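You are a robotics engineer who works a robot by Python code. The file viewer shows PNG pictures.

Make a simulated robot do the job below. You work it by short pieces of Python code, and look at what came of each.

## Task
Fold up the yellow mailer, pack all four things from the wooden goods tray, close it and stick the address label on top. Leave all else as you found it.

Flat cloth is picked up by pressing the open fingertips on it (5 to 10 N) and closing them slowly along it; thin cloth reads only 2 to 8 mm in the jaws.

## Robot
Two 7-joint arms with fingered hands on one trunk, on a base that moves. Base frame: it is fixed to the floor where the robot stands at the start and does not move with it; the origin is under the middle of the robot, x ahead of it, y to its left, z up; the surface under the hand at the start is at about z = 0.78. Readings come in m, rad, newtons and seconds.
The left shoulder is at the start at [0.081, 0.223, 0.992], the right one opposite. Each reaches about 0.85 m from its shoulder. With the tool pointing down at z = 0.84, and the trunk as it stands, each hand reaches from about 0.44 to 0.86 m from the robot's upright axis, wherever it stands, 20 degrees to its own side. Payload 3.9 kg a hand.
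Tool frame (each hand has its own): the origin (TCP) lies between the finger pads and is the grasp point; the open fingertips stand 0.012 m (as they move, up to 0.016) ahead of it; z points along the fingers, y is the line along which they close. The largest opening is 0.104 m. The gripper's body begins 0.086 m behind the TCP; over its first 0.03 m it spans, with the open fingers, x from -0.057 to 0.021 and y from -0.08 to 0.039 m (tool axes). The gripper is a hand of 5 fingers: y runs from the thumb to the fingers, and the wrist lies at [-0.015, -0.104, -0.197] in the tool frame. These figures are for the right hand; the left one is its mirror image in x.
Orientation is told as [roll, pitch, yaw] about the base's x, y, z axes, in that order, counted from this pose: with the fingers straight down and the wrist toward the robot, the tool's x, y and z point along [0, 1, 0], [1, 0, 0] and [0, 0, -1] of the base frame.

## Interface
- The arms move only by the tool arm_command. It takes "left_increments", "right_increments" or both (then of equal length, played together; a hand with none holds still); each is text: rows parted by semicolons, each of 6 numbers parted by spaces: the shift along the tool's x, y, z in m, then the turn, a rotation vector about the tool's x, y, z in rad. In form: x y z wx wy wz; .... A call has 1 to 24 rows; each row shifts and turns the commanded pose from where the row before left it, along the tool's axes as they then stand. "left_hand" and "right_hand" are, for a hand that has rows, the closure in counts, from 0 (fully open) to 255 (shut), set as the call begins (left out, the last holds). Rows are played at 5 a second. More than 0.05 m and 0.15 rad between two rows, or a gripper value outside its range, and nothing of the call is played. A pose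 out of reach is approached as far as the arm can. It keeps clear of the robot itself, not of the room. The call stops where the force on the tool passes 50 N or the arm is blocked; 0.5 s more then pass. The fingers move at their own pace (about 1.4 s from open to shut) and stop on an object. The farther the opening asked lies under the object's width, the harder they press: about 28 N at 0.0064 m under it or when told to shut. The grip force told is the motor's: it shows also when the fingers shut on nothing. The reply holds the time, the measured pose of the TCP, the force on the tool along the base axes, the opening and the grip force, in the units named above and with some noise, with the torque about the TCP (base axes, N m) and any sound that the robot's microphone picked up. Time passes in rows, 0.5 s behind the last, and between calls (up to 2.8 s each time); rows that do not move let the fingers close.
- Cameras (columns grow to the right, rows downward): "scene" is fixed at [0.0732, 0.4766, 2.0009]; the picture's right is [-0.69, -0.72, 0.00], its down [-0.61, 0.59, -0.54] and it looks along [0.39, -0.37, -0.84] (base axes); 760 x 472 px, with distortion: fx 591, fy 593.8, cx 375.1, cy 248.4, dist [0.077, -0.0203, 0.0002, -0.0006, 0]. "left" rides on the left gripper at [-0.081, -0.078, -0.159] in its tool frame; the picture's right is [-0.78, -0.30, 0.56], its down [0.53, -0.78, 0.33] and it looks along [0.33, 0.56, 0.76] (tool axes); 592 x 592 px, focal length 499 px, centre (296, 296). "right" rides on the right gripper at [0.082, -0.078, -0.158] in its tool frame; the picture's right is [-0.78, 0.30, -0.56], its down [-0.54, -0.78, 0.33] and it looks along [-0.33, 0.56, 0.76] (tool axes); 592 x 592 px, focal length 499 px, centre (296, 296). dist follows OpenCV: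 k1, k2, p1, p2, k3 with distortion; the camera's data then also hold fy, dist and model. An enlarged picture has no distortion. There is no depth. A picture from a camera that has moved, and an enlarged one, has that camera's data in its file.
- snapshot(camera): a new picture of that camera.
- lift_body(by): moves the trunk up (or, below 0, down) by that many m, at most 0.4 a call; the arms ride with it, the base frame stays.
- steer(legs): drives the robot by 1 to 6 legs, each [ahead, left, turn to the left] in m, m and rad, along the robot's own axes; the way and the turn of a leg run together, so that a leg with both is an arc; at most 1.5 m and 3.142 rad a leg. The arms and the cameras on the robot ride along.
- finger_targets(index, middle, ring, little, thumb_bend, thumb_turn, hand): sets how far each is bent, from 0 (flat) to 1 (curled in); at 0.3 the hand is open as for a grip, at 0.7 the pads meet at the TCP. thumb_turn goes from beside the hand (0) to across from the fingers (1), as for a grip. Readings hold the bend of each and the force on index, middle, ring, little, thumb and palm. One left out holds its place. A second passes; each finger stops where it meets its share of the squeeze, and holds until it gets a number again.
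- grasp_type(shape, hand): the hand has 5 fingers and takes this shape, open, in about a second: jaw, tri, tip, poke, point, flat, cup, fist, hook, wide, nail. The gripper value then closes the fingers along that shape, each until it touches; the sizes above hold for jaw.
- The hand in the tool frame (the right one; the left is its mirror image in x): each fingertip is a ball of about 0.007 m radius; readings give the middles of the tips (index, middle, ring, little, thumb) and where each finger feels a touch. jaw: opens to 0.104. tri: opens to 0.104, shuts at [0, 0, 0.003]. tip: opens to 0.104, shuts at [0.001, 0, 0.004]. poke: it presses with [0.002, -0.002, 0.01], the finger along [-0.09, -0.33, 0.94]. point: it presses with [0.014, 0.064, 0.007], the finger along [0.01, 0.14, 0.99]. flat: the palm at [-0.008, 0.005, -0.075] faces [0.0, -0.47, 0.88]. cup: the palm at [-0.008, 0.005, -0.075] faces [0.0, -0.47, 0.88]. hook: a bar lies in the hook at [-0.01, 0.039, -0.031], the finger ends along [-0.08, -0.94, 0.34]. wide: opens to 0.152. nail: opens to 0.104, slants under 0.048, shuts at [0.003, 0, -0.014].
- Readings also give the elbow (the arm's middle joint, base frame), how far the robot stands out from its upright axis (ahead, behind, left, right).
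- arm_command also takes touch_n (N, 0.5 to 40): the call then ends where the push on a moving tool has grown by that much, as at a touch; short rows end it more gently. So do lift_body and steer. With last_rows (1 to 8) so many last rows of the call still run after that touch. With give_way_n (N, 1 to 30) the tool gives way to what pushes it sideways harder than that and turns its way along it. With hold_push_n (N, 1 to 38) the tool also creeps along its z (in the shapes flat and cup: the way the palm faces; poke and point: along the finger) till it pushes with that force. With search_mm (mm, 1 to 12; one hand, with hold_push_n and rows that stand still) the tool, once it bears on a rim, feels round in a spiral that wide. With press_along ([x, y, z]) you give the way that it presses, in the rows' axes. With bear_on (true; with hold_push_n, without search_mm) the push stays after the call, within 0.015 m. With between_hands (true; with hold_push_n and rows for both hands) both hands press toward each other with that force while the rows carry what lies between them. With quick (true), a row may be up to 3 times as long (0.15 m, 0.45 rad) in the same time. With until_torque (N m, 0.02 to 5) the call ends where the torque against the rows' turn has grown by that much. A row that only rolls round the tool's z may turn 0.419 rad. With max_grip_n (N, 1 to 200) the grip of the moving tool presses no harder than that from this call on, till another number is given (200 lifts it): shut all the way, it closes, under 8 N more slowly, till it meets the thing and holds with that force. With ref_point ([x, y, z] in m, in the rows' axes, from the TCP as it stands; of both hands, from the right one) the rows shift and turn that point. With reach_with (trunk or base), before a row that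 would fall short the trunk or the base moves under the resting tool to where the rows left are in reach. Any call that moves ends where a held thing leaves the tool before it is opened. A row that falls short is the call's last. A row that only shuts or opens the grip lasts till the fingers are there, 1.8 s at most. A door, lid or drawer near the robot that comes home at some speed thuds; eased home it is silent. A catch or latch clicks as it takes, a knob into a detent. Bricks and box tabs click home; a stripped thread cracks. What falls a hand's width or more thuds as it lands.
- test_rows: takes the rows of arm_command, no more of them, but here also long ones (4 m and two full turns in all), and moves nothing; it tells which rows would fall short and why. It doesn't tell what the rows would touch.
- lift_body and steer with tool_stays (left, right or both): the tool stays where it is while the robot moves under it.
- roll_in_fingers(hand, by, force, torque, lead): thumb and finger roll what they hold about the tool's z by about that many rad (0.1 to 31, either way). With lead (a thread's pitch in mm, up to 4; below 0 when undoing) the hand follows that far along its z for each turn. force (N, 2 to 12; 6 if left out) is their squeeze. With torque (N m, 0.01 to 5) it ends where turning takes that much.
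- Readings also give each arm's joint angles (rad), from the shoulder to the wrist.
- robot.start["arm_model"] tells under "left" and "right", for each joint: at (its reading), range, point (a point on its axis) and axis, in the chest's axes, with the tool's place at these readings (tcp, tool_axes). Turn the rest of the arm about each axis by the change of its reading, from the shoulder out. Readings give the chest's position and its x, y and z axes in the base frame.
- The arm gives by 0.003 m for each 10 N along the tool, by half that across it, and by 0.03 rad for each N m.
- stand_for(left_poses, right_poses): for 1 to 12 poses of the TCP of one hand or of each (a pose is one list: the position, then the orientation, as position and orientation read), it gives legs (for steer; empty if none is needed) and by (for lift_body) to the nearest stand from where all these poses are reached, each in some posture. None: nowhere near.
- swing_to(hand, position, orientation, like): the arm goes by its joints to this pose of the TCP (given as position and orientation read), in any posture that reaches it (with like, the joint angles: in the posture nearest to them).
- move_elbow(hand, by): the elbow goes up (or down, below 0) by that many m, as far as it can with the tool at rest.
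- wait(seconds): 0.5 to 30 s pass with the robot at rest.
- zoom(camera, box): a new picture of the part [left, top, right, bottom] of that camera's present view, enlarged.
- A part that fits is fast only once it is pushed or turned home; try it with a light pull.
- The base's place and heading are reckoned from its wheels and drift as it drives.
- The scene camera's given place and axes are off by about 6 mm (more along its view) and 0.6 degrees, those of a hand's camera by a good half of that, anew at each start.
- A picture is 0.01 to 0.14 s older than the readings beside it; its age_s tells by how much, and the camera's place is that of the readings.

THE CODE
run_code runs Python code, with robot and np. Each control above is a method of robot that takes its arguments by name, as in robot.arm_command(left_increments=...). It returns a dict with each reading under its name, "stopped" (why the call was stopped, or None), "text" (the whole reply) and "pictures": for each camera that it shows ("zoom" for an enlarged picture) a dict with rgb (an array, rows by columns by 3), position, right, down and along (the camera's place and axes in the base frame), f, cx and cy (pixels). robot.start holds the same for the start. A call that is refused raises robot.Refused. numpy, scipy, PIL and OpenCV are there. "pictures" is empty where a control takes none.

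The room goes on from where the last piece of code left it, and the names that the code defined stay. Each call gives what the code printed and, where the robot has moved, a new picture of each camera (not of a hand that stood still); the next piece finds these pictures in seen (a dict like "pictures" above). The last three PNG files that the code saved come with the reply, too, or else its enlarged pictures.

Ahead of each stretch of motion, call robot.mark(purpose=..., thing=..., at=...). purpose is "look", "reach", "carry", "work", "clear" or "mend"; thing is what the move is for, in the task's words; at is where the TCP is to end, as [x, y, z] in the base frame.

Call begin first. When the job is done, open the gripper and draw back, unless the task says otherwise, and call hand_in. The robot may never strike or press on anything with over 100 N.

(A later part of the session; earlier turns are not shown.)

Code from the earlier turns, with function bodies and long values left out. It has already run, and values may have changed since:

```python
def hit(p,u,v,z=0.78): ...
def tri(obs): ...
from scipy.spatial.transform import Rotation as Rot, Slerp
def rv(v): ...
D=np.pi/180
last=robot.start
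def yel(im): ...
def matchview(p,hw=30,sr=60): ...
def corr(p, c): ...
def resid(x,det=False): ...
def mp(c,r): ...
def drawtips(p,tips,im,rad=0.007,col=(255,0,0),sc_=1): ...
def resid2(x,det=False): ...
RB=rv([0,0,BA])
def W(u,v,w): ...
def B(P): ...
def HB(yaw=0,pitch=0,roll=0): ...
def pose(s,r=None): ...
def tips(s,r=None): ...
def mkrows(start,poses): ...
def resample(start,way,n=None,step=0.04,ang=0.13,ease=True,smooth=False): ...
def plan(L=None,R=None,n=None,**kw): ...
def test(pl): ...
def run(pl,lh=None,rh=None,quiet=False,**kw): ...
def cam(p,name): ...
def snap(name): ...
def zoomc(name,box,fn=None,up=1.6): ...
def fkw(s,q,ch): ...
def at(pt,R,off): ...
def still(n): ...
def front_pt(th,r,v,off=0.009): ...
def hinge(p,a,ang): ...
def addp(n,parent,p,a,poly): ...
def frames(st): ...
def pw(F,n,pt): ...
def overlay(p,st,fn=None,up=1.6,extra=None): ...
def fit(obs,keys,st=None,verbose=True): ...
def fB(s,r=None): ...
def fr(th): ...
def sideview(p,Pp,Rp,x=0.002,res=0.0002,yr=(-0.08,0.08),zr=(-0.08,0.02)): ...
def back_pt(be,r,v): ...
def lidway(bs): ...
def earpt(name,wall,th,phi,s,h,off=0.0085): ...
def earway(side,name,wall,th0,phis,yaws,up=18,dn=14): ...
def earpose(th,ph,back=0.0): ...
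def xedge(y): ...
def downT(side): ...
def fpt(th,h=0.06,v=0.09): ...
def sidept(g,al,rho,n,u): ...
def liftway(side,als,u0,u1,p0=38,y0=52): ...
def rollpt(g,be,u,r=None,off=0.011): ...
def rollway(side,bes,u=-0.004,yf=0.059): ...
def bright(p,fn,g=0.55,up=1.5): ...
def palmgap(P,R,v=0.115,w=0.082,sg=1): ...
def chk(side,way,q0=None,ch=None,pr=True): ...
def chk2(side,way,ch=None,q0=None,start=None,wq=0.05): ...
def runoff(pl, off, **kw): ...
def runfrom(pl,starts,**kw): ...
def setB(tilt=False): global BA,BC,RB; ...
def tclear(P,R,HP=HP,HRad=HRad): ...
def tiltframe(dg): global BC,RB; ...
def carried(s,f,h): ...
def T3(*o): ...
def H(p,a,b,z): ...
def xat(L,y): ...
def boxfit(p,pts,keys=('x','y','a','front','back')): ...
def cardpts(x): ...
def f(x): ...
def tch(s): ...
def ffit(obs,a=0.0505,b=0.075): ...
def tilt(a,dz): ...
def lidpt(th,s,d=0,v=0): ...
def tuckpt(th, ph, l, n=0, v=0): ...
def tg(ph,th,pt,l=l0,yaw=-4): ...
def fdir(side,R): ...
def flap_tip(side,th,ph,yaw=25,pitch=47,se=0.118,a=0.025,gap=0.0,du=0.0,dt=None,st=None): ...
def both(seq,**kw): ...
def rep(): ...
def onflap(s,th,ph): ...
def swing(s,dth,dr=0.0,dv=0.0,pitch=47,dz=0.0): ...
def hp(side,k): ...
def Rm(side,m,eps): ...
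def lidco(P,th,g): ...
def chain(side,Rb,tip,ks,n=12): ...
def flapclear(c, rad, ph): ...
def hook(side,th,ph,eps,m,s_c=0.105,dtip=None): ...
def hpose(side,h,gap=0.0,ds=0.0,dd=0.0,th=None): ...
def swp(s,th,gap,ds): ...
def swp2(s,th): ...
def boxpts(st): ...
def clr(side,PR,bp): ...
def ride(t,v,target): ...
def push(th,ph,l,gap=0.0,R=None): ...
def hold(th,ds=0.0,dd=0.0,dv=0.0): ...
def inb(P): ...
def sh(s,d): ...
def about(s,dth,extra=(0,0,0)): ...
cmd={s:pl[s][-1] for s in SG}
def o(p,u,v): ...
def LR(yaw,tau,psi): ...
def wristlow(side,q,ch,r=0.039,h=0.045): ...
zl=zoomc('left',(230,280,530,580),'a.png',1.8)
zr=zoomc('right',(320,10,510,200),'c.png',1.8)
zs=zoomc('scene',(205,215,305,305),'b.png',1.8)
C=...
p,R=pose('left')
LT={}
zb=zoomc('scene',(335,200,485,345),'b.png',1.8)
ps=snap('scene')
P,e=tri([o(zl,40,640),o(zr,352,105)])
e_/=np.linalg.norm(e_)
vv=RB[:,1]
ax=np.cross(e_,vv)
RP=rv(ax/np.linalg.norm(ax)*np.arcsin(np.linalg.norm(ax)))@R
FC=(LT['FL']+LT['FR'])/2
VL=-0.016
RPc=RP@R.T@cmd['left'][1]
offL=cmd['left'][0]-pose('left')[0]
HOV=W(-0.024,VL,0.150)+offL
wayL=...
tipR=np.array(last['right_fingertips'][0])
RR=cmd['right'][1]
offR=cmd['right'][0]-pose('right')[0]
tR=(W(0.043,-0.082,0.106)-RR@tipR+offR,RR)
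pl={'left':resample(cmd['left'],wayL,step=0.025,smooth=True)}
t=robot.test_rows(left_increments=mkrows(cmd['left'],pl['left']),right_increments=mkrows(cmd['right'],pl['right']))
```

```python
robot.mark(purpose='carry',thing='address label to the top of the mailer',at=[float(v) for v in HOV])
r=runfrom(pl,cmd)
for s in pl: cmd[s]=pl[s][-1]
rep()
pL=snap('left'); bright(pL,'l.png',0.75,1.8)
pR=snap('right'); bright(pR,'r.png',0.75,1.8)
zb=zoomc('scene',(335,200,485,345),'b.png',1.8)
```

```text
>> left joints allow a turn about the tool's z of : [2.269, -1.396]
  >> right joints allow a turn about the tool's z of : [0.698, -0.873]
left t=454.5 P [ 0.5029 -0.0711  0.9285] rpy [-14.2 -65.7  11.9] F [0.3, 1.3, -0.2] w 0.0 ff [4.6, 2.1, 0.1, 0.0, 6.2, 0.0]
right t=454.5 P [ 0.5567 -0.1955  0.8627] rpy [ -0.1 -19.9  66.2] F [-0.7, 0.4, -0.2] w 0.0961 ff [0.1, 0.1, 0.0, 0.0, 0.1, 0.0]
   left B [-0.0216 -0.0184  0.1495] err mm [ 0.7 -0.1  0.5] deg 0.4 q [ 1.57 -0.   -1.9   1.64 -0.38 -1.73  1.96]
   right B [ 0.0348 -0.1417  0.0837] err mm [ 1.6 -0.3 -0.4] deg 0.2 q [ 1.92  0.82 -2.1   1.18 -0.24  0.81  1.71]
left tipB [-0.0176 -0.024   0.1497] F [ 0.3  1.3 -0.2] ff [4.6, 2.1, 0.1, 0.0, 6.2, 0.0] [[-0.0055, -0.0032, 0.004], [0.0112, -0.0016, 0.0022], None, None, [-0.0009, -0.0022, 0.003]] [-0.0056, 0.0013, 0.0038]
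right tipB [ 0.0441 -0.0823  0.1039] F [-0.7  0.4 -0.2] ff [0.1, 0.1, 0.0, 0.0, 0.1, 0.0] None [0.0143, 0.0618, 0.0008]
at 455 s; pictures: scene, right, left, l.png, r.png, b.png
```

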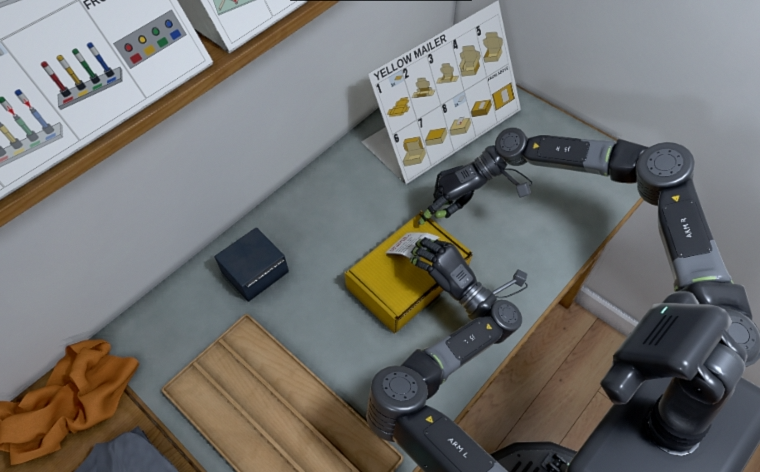

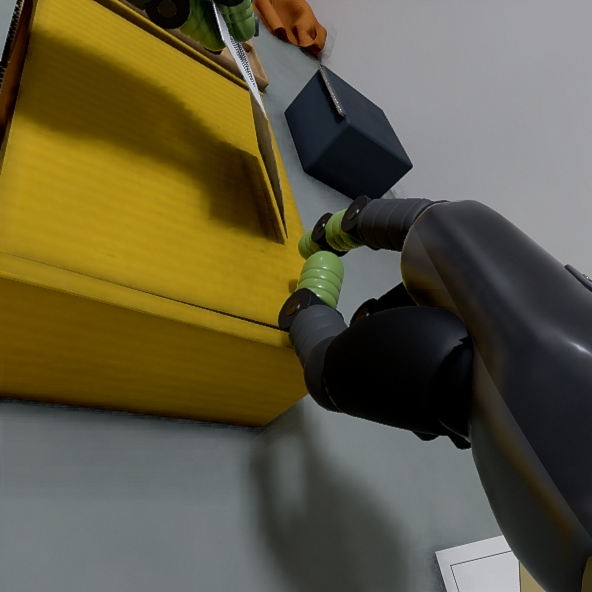

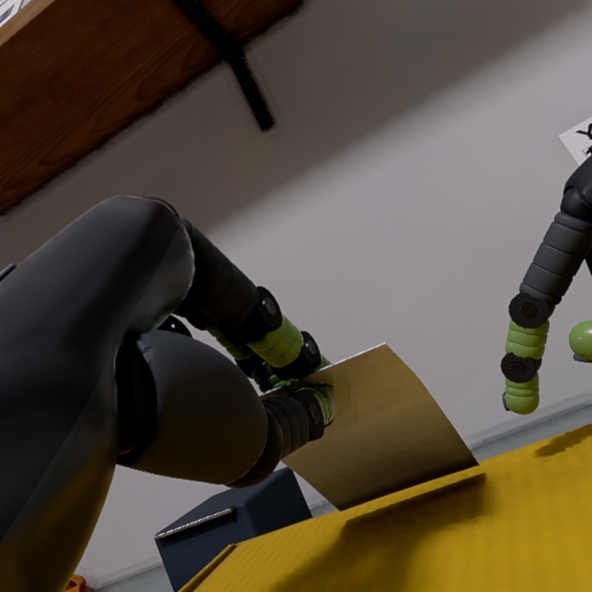

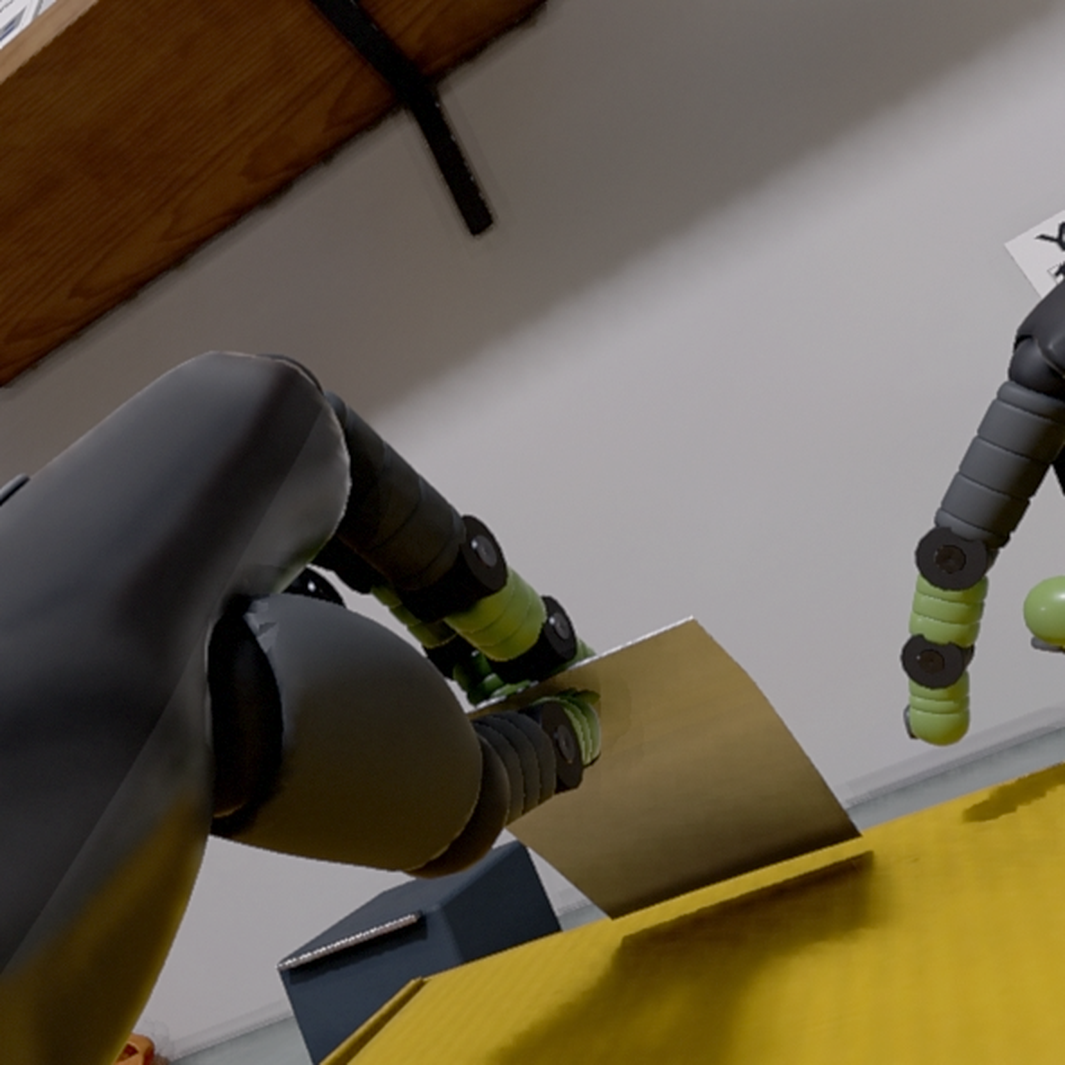

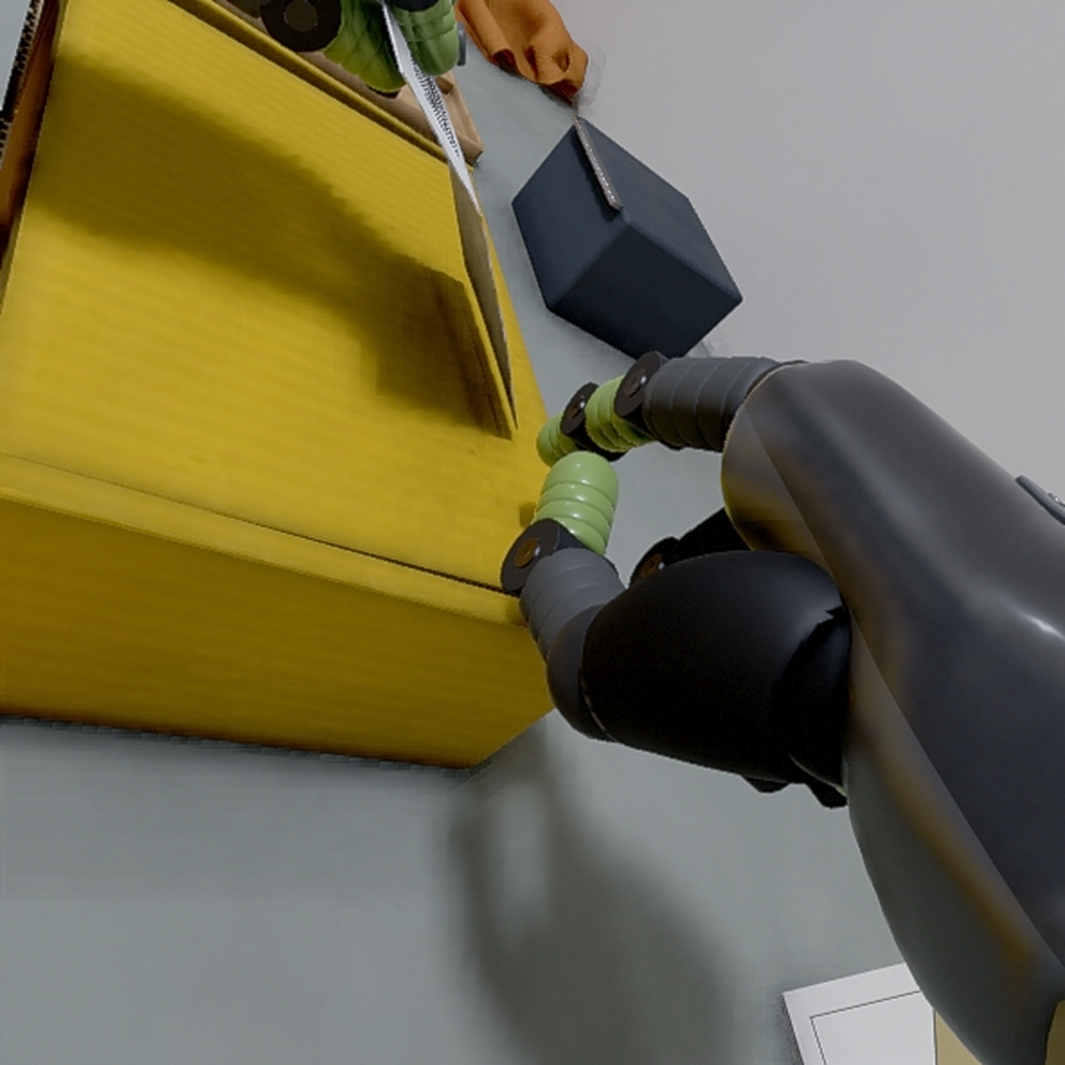

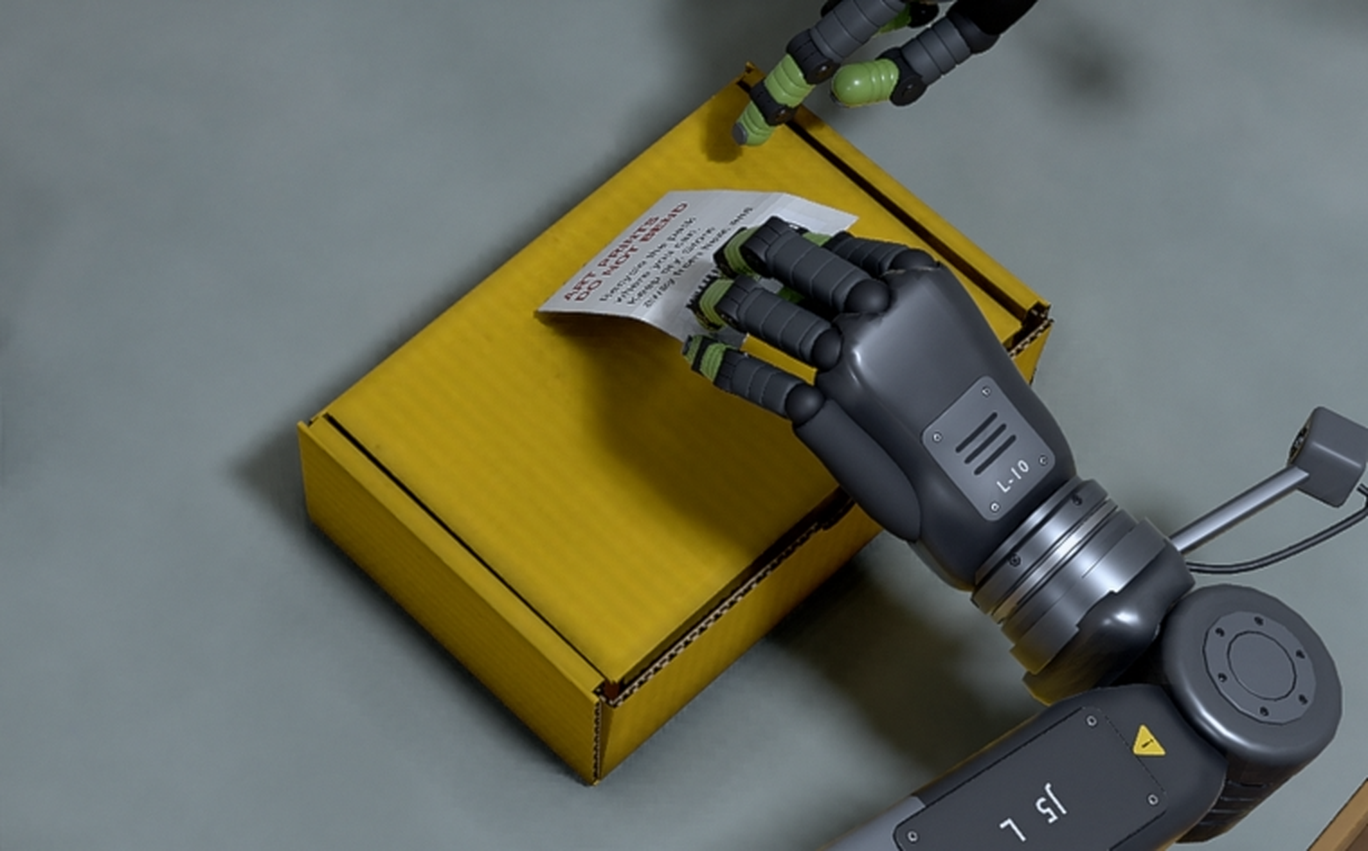

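```python
C={'FL':[o(pL,612,918),o(zb,535,311)],
   'FR':[o(pL,862,835),o(zb,667,191),o(pR,517,428)],
   'NR':[o(pL,693,618),o(zb,858,217)],
   'KR':[o(pL,748,676),o(zb,785,193),o(pR,483,218)]}
for k,ob in C.items():
    P,e=tri(ob); P2_,e2=tri(ob[:2])
    print(k,B(P).round(4),np.round(np.array(e)*1000,1),'l+s',B(P2_).round(4),np.round(np.array(e2)*1000,1))
print(last['left_fingertips'],last['left_bend'])
print('lid back-left',B(tri([o(pL,426,978),o(zb,330,415)])[0]))
```

```text
FL [0.0523 0.0244 0.0825] [0. 0.] l+s [0.0523 0.0244 0.0825] [0. 0.]
FR [ 0.0557 -0.0515  0.0804] [0.5 1.7 2. ] l+s [ 0.057  -0.0516  0.0809] [0.5 0.5]
NR [-0.0317 -0.0586  0.1508] [0.7 0.7] l+s [-0.0317 -0.0586  0.1508] [0.7 0.7]
KR [ 0.0008 -0.0561  0.1334] [1.4 1.2 1.9] l+s [ 0.0011 -0.0556  0.1348] [0.6 0.6]
[[-0.0056, 0.0013, 0.0038], [0.0097, 0.0043, 0.0022], [0.0283, 0.0012, -0.001], [0.0426, 0.0016, -0.012], [-0.0002, -0.0078, 0.0022]] [0.7, 0.71, 0.72, 0.71, 0.69, 1.0]
lid back-left [0.0745 0.1105 0.078 ]
at 455 s; pictures: none, as the robot has not moved
```

```python
offL=cmd['left'][0]-pose('left')[0]
RL2=rv([0,0,-3.8*D])@rv(RB[:,0]*(-0.8*D))@cmd['left'][1]
VL=-0.017
wayL=[(W(u,VL,0.0755+h)+offL,RL2) for u,h in [(-0.0195,0.070),(-0.026,0.059),(-0.032,0.05),(-0.037,0.04),(-0.040,0.030)]]
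tipR=np.array(last['right_fingertips'][0]); offR=cmd['right'][0]-pose('right')[0]
tR=(W(0.044,VL,0.100)-RR@tipR+offR,RR)
pl={'left':resample(cmd['left'],wayL,step=0.007,ang=0.025,smooth=True)}
pl['right']=resample(cmd['right'],[(cmd['right'][0]+[0,0.004,0],RR),tR],n=len(pl['left']))
print(len(pl['left']))
robot.mark(purpose='carry',thing='address label (lay its far end on the lid)',at=[float(v) for v in wayL[-1][0]])
r=runfrom(pl,cmd,touch_n=4.0)
for s in pl: cmd[s]=pl[s][-1] if not r['stopped'] else pose(s)
rep()
pL=snap('left'); bright(pL,'l.png',0.75,1.8)
pR=snap('right'); bright(pR,'r.png',0.75,1.8)
zb=zoomc('scene',(335,200,485,345),'b.png',1.8)
```

```text
11
  >> left joints allow a turn about the tool's z of : [2.443, -1.745]
  >> right joints allow a turn about the tool's z of : [0.698, -1.047]
left t=457.8 P [ 0.4836 -0.0682  0.8842] rpy [-15.9 -65.5   9.9] F [0.2, -0.4, 0.7] w 0.0 ff [4.7, 2.1, 0.0, 0.0, 6.2, 0.1]
right t=457.8 P [ 0.5575 -0.1303  0.8588] rpy [  0.1 -19.7  66.3] F [0.1, 0.1, -0.3] w 0.0961 ff [0.0, 0.0, 0.0, 0.0, 0.1, 0.0]
   left B [-0.041  -0.0159  0.1052] err mm [-0.2  1.   0.2] deg 0.5 q [ 1.42  0.05 -1.88  1.66 -0.56 -1.68  1.96]
   right B [ 0.0342 -0.0765  0.0798] err mm [ 1.1 -0.4 -0.3] deg 0.3 q [ 1.92  0.73 -2.1   1.25 -0.26  0.66  1.78]
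left tipB [-0.0373 -0.0218  0.1055] F [ 0.2 -0.4  0.7] ff [4.7, 2.1, 0.0, 0.0, 6.2, 0.1] [[-0.0053, -0.0034, 0.0041], [0.011, -0.0009, 0.0021], None, None, [-0.0013, -0.0029, 0.003]] [-0.0056, 0.0013, 0.0038]
right tipB [ 0.0438 -0.0174  0.101 ] F [ 0.1  0.1 -0.3] ff [0.0, 0.0, 0.0, 0.0, 0.1, 0.0] None [0.0138, 0.062, -0.0003]
at 458 s; pictures: scene, right, left, l.png, r.png, b.png
```

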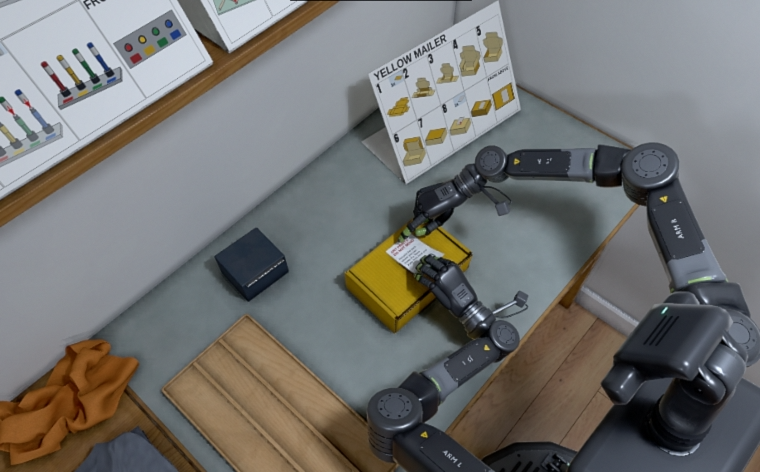

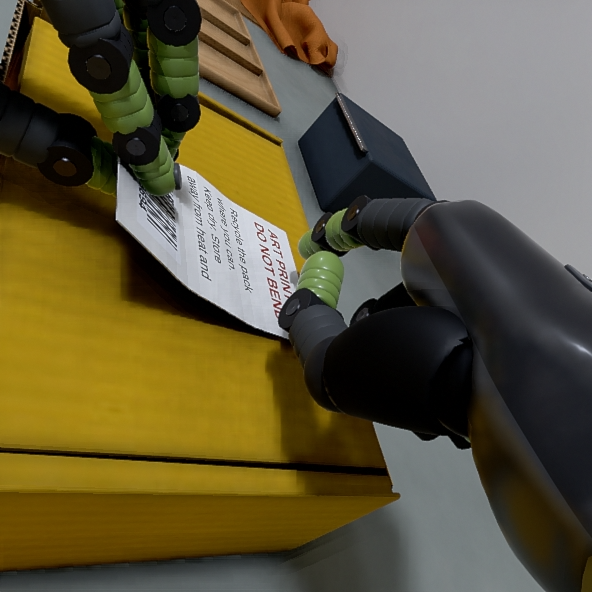

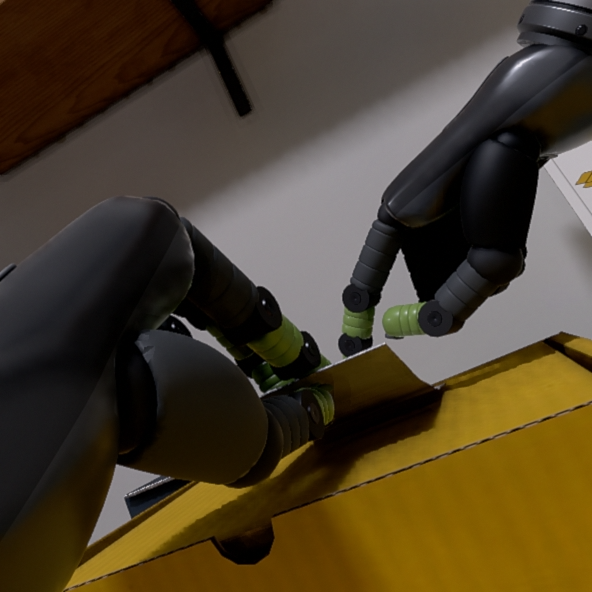

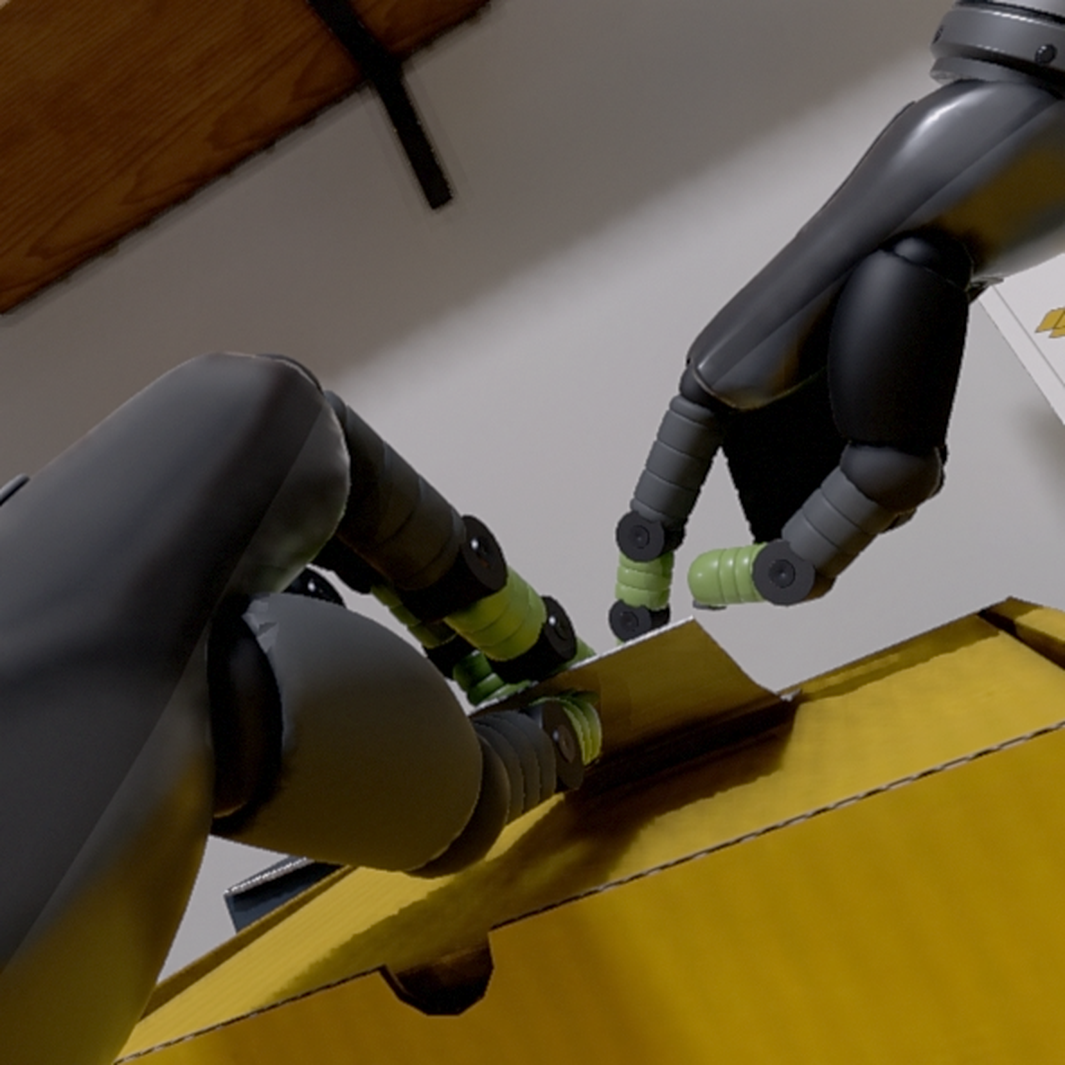

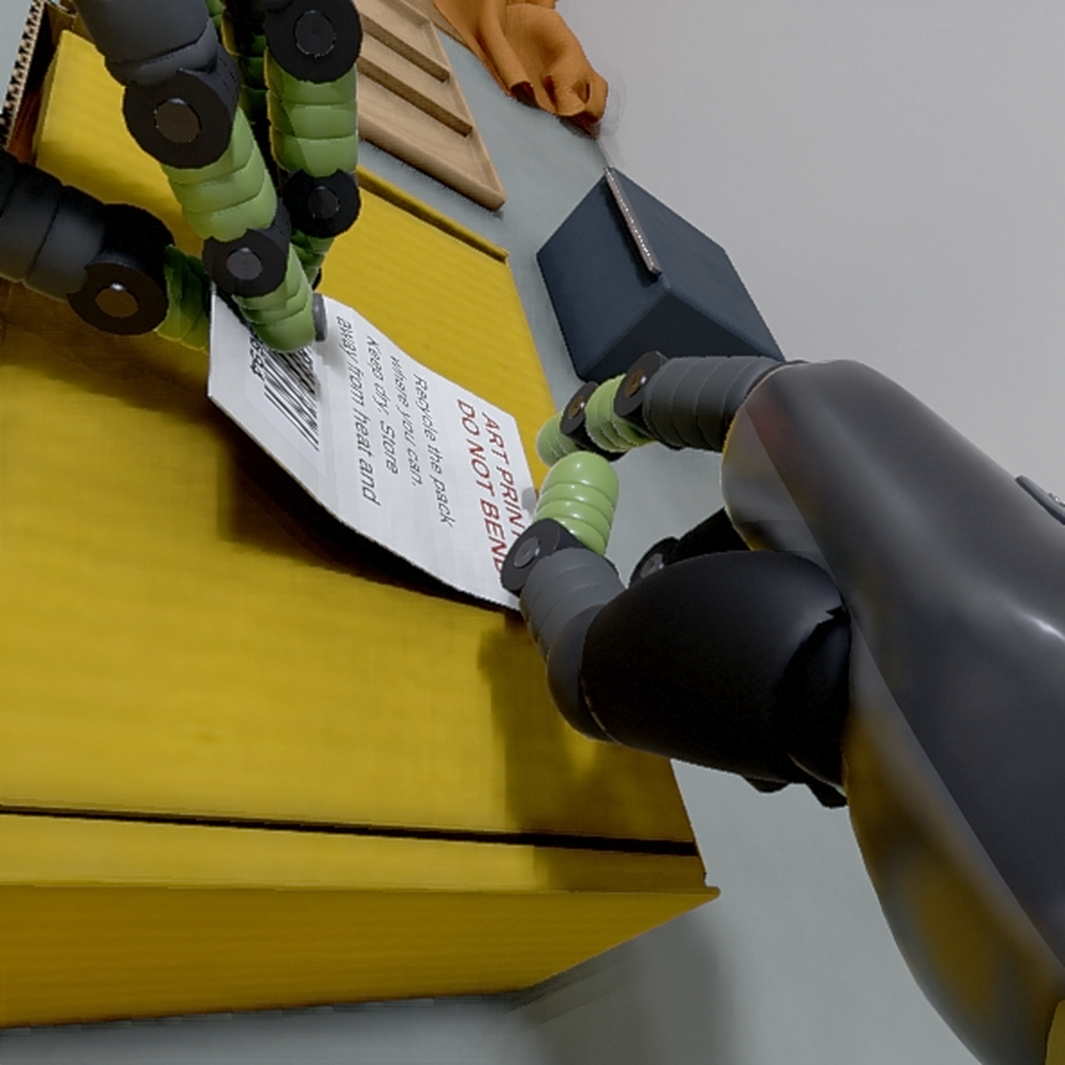

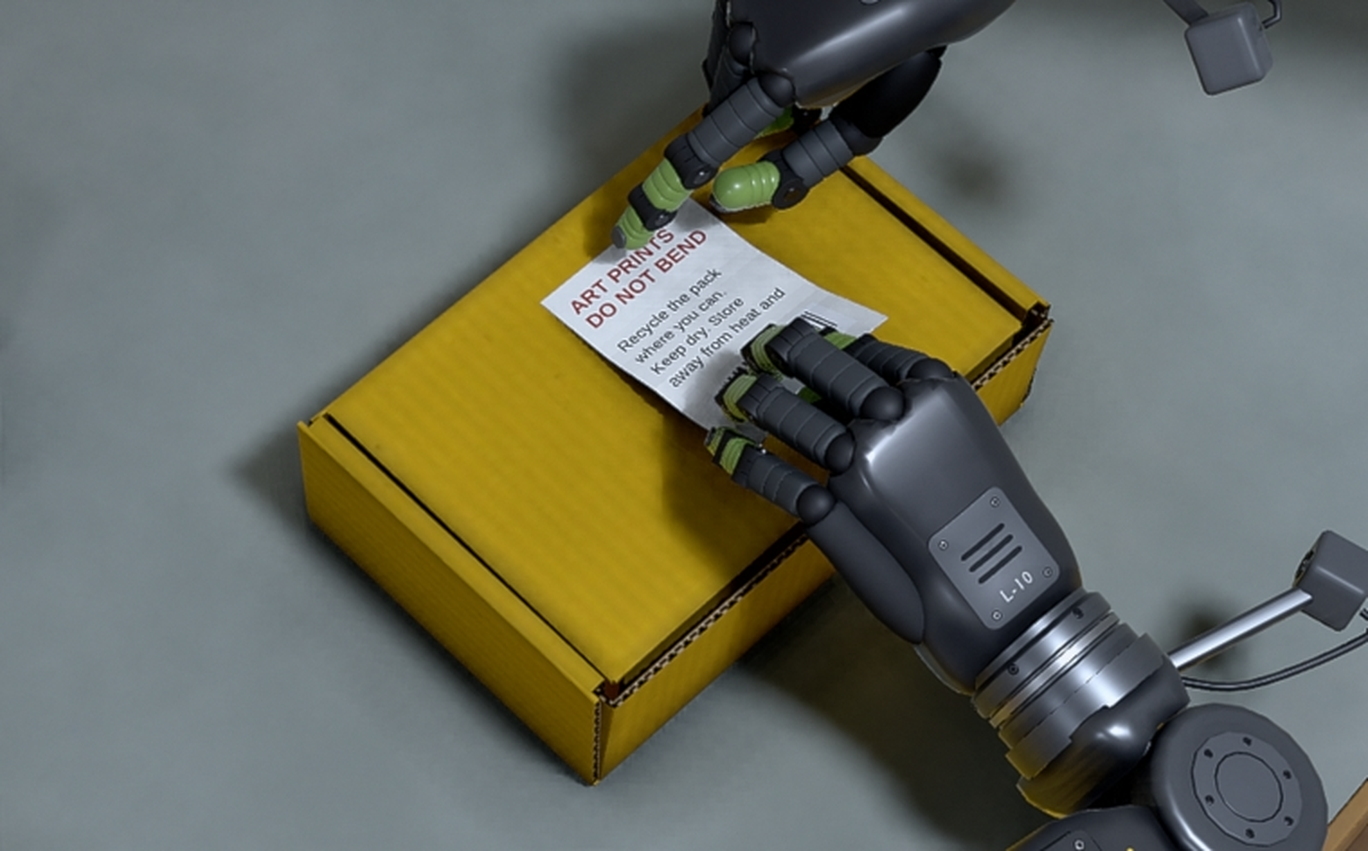

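```python
FLp=B(H(zb,540,302,0.8555)); FRp=B(H(zb,692,199,0.8555)); print(FLp,FRp,np.degrees(np.arctan2(FRp[0]-FLp[0],FLp[1]-FRp[1])))
print('NR',B(tri([o(pL,693,618),o(zb,888,318),o(pR,208,397)])[0]),B(tri([o(pL,693,618),o(zb,888,318)])[0]))
print('FL',B(tri([o(zb,540,302),o(pR,513,418)])[0]))
```

```text
[0.0567 0.0175 0.0765] [ 0.0498 -0.0587  0.0765] -5.1952131401670165
NR [-0.0537 -0.057   0.1078] [-0.0532 -0.0567  0.1083]
FL [0.0554 0.018  0.0759]
at 458 s; pictures: none, as the robot has not moved
```

```python
z4=zoomc('scene',(375,222,445,278),'b.png',1.8)
for a,b in [((540,302),(612,245)),((692,199),(740,236)),((540,302),(590,347))]:
    A_=B(H(zb,*a,0.8555)); B_=B(H(zb,*b,0.8555)); d=B_-A_; print(A_.round(4),B_.round(4),np.degrees(np.arctan2(d[1],d[0])).round(1))
```

```text
[0.0567 0.0175 0.0765] [ 0.0562 -0.0209  0.0765] -90.8
[ 0.0498 -0.0587  0.0765] [ 0.0245 -0.0598  0.0765] -177.5
[0.0567 0.0175 0.0765] [0.0288 0.0178 0.0765] 179.3
at 458 s; pictures: b.png
```

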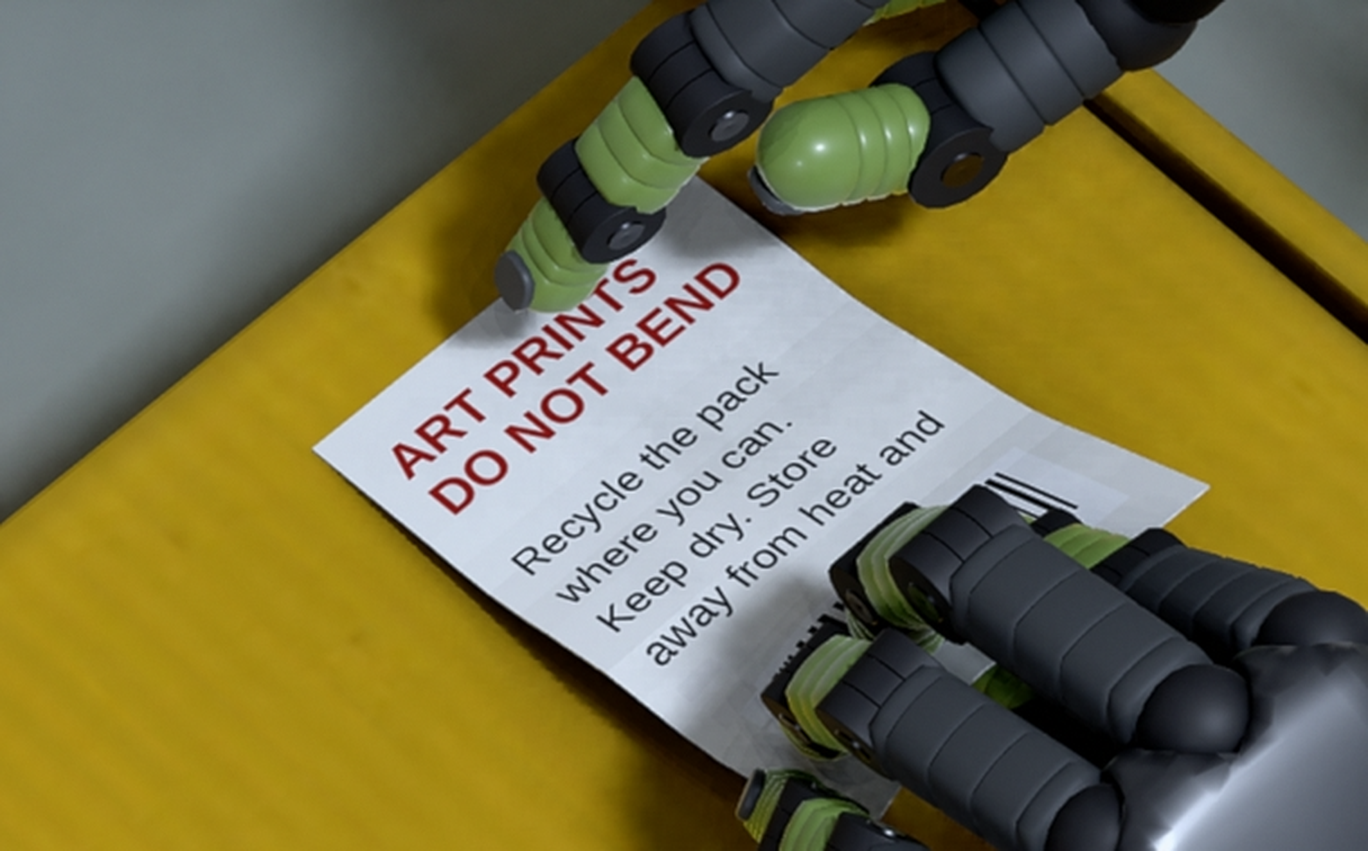

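```python
VC=-0.020
tipR=np.array(last['right_fingertips'][0]); offR=cmd['right'][0]-pose('right')[0]
def RT(u,v,w): return (W(u,v,w)-RR@tipR+offR,RR)
robot.mark(purpose='work',thing='address label (press its far end onto the lid)',at=[float(v) for v in RT(0.040,VC,0.080)[0]])
pl={'right':resample(cmd['right'],[RT(0.040,VC,0.091),RT(0.040,VC,0.077)],step=0.003,ease=False)}
r=runfrom(pl,cmd,touch_n=4.5)
rep()
pL=snap('left'); bright(pL,'l.png',0.75,1.5)
pR=snap('right'); bright(pR,'r.png',0.75,1.5)
```

```text
>> right joints allow a turn about the tool's z of : [0.698, -1.047]
right t=460.1 P [ 0.5543 -0.1334  0.8365] rpy [  0.  -20.3  66.2] F [-1.2, -1.3, 3.1] w 0.0001 ff [4.1, 0.1, 0.0, 0.1, 0.1, 0.1]
   right B [ 0.0311 -0.0796  0.0575] err mm [ 1.8 -1.1  1.7] deg 0.3 q [ 1.86  0.74 -2.08  1.25 -0.25  0.65  1.74]
left tipB [-0.0373 -0.0216  0.1053] F [0.4 0.9 0.4] ff [4.6, 2.1, 0.0, 0.0, 6.3, 0.0] [[-0.0066, -0.0029, 0.0043], [0.0109, -0.0006, 0.0013], None, None, [0.0, -0.0032, 0.0025]] [-0.0056, 0.0013, 0.0038]
right tipB [ 0.0414 -0.0196  0.0809] F [-1.2 -1.3  3.1] ff [4.1, 0.1, 0.0, 0.1, 0.1, 0.1] [[0.0139, 0.063, 0.0047], None, None, None, None] [0.0136, 0.0638, -0.0013]
at 460 s; pictures: scene, right, l.png, r.png
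```

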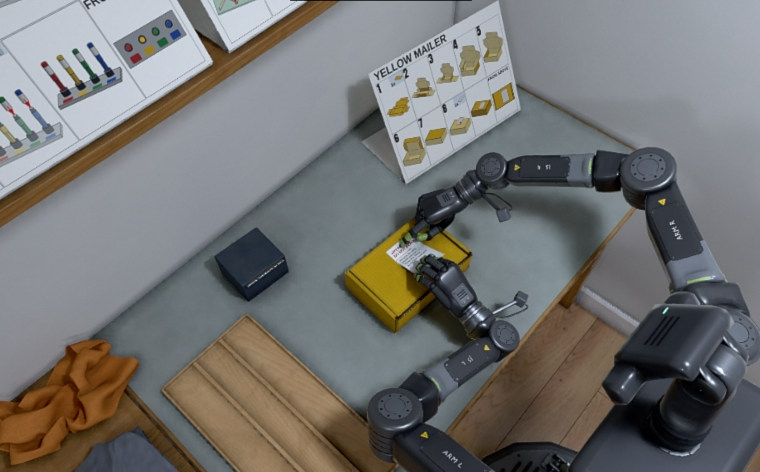

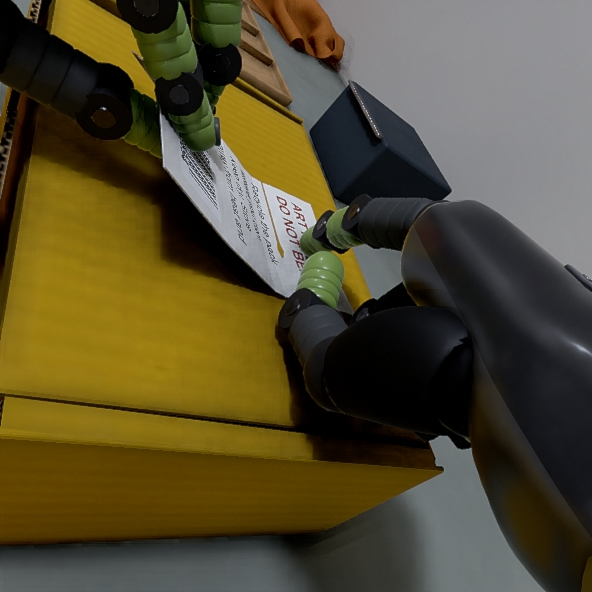

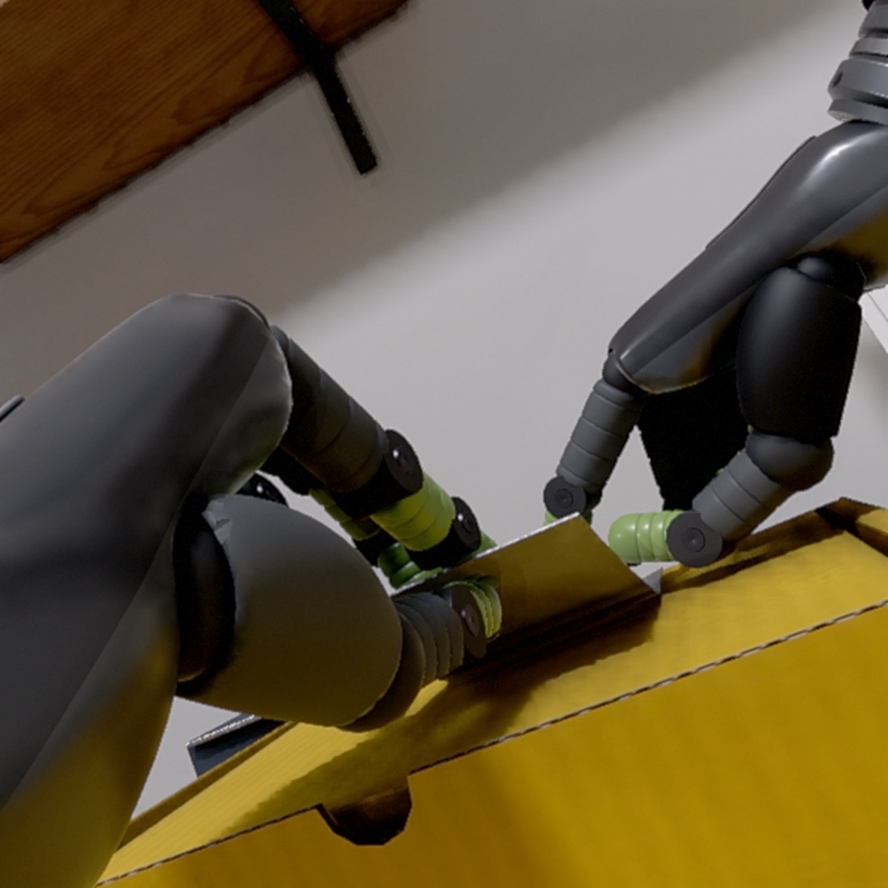

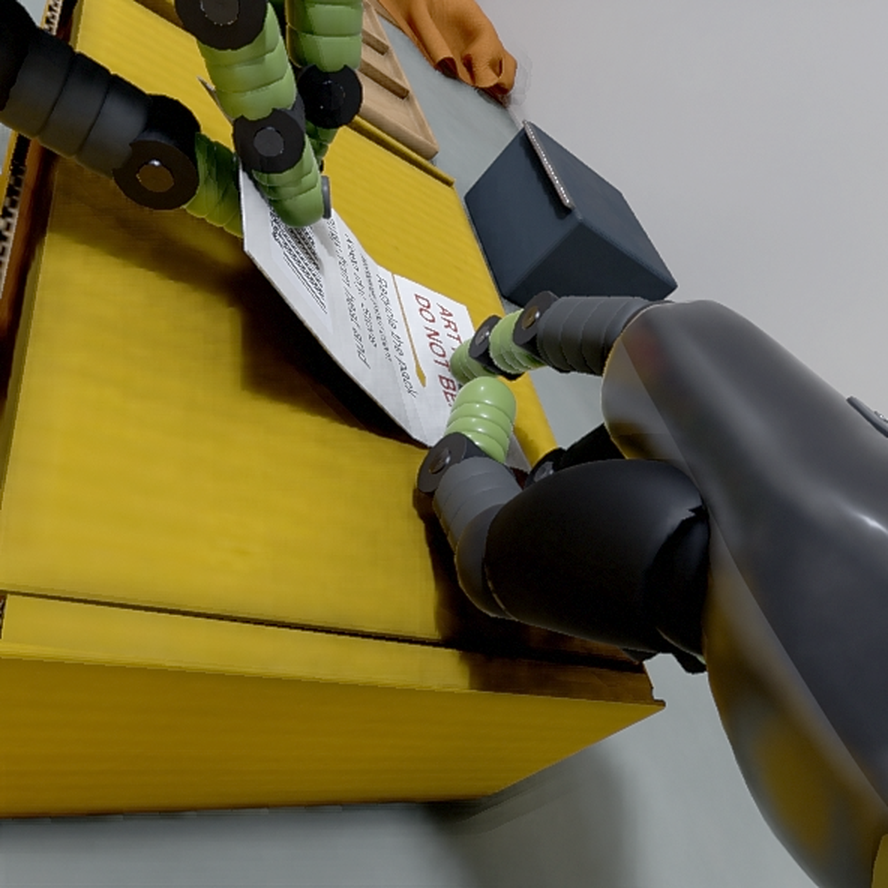

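```python
cmd['right']=pl['right'][-1]
c0=cmd['left']
RL3=rv(RB[:,1]*(12*D))@c0[1]
wayL=[(c0[0]+RB@np.array([-0.028,0,0.004]),c0[1]),(c0[0]+RB@np.array([-0.055,0.004,0.014]),rv(RB[:,1]*(4*D))@c0[1]),(c0[0]+RB@np.array([-0.085,0.02,0.04]),RL3)]
pl={'left':[c0,c0]+resample(c0,wayL,step=0.012,smooth=True)}
robot.mark(purpose='clear',thing='address label',at=[float(v) for v in wayL[-1][0]])
t=robot.test_rows(left_increments=mkrows(c0,pl['left'])); print(t['text'])
if t['text'].startswith('every row'):
    r=runfrom(pl,cmd,lh=212)
    cmd['left']=pl['left'][-1]
rep()
pL=snap('left'); bright(pL,'l.png',0.75,1.5)
pR=snap('right'); bright(pR,'r.png',0.75,1.5)
z4=zoomc('scene',(375,222,455,292),'b.png',1.8)
```

```text
every row is in reach
left fingertips at the last pose, as now bent (base frame): [[0.403, -0.054, 0.923], [0.403, -0.038, 0.924], [0.4, -0.02, 0.921], [0.393, -0.003, 0.927], [0.396, -0.048, 0.916]]
  >> left joints allow a turn about the tool's z of : [2.443, -0.873]
left t=464.1 P [ 0.3987 -0.0464  0.9231] rpy [-11.9 -53.5   5.8] F [0.1, 1.1, 1.0] w 0.0211 ff [0.1, 0.1, 0.0, 0.0, 0.5, 0.0]
   left B [-0.1263  0.0041  0.1441] err mm [-0.5  1.  -0.9] deg 0.2 q [ 1.23  0.13 -1.56  2.08 -0.52 -1.8   1.5 ]
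left tipB [-0.1136 -0.0009  0.1548] F [0.1 1.1 1. ] ff [0.1, 0.1, 0.0, 0.0, 0.5, 0.0] [None, None, None, None, [-0.0013, -0.0128, 0.0022]] [-0.0057, 0.0157, 0.0045]
right tipB [ 0.0401 -0.0186  0.0818] F [-2.9 -0.8  5.2] ff [6.1, 0.1, 0.0, 0.0, 0.1, 0.1] [[0.0126, 0.061, 0.0044], None, None, None, None] [0.0131, 0.0623, 0.0004]
at 464 s; pictures: scene, left, l.png, r.png, b.png
```

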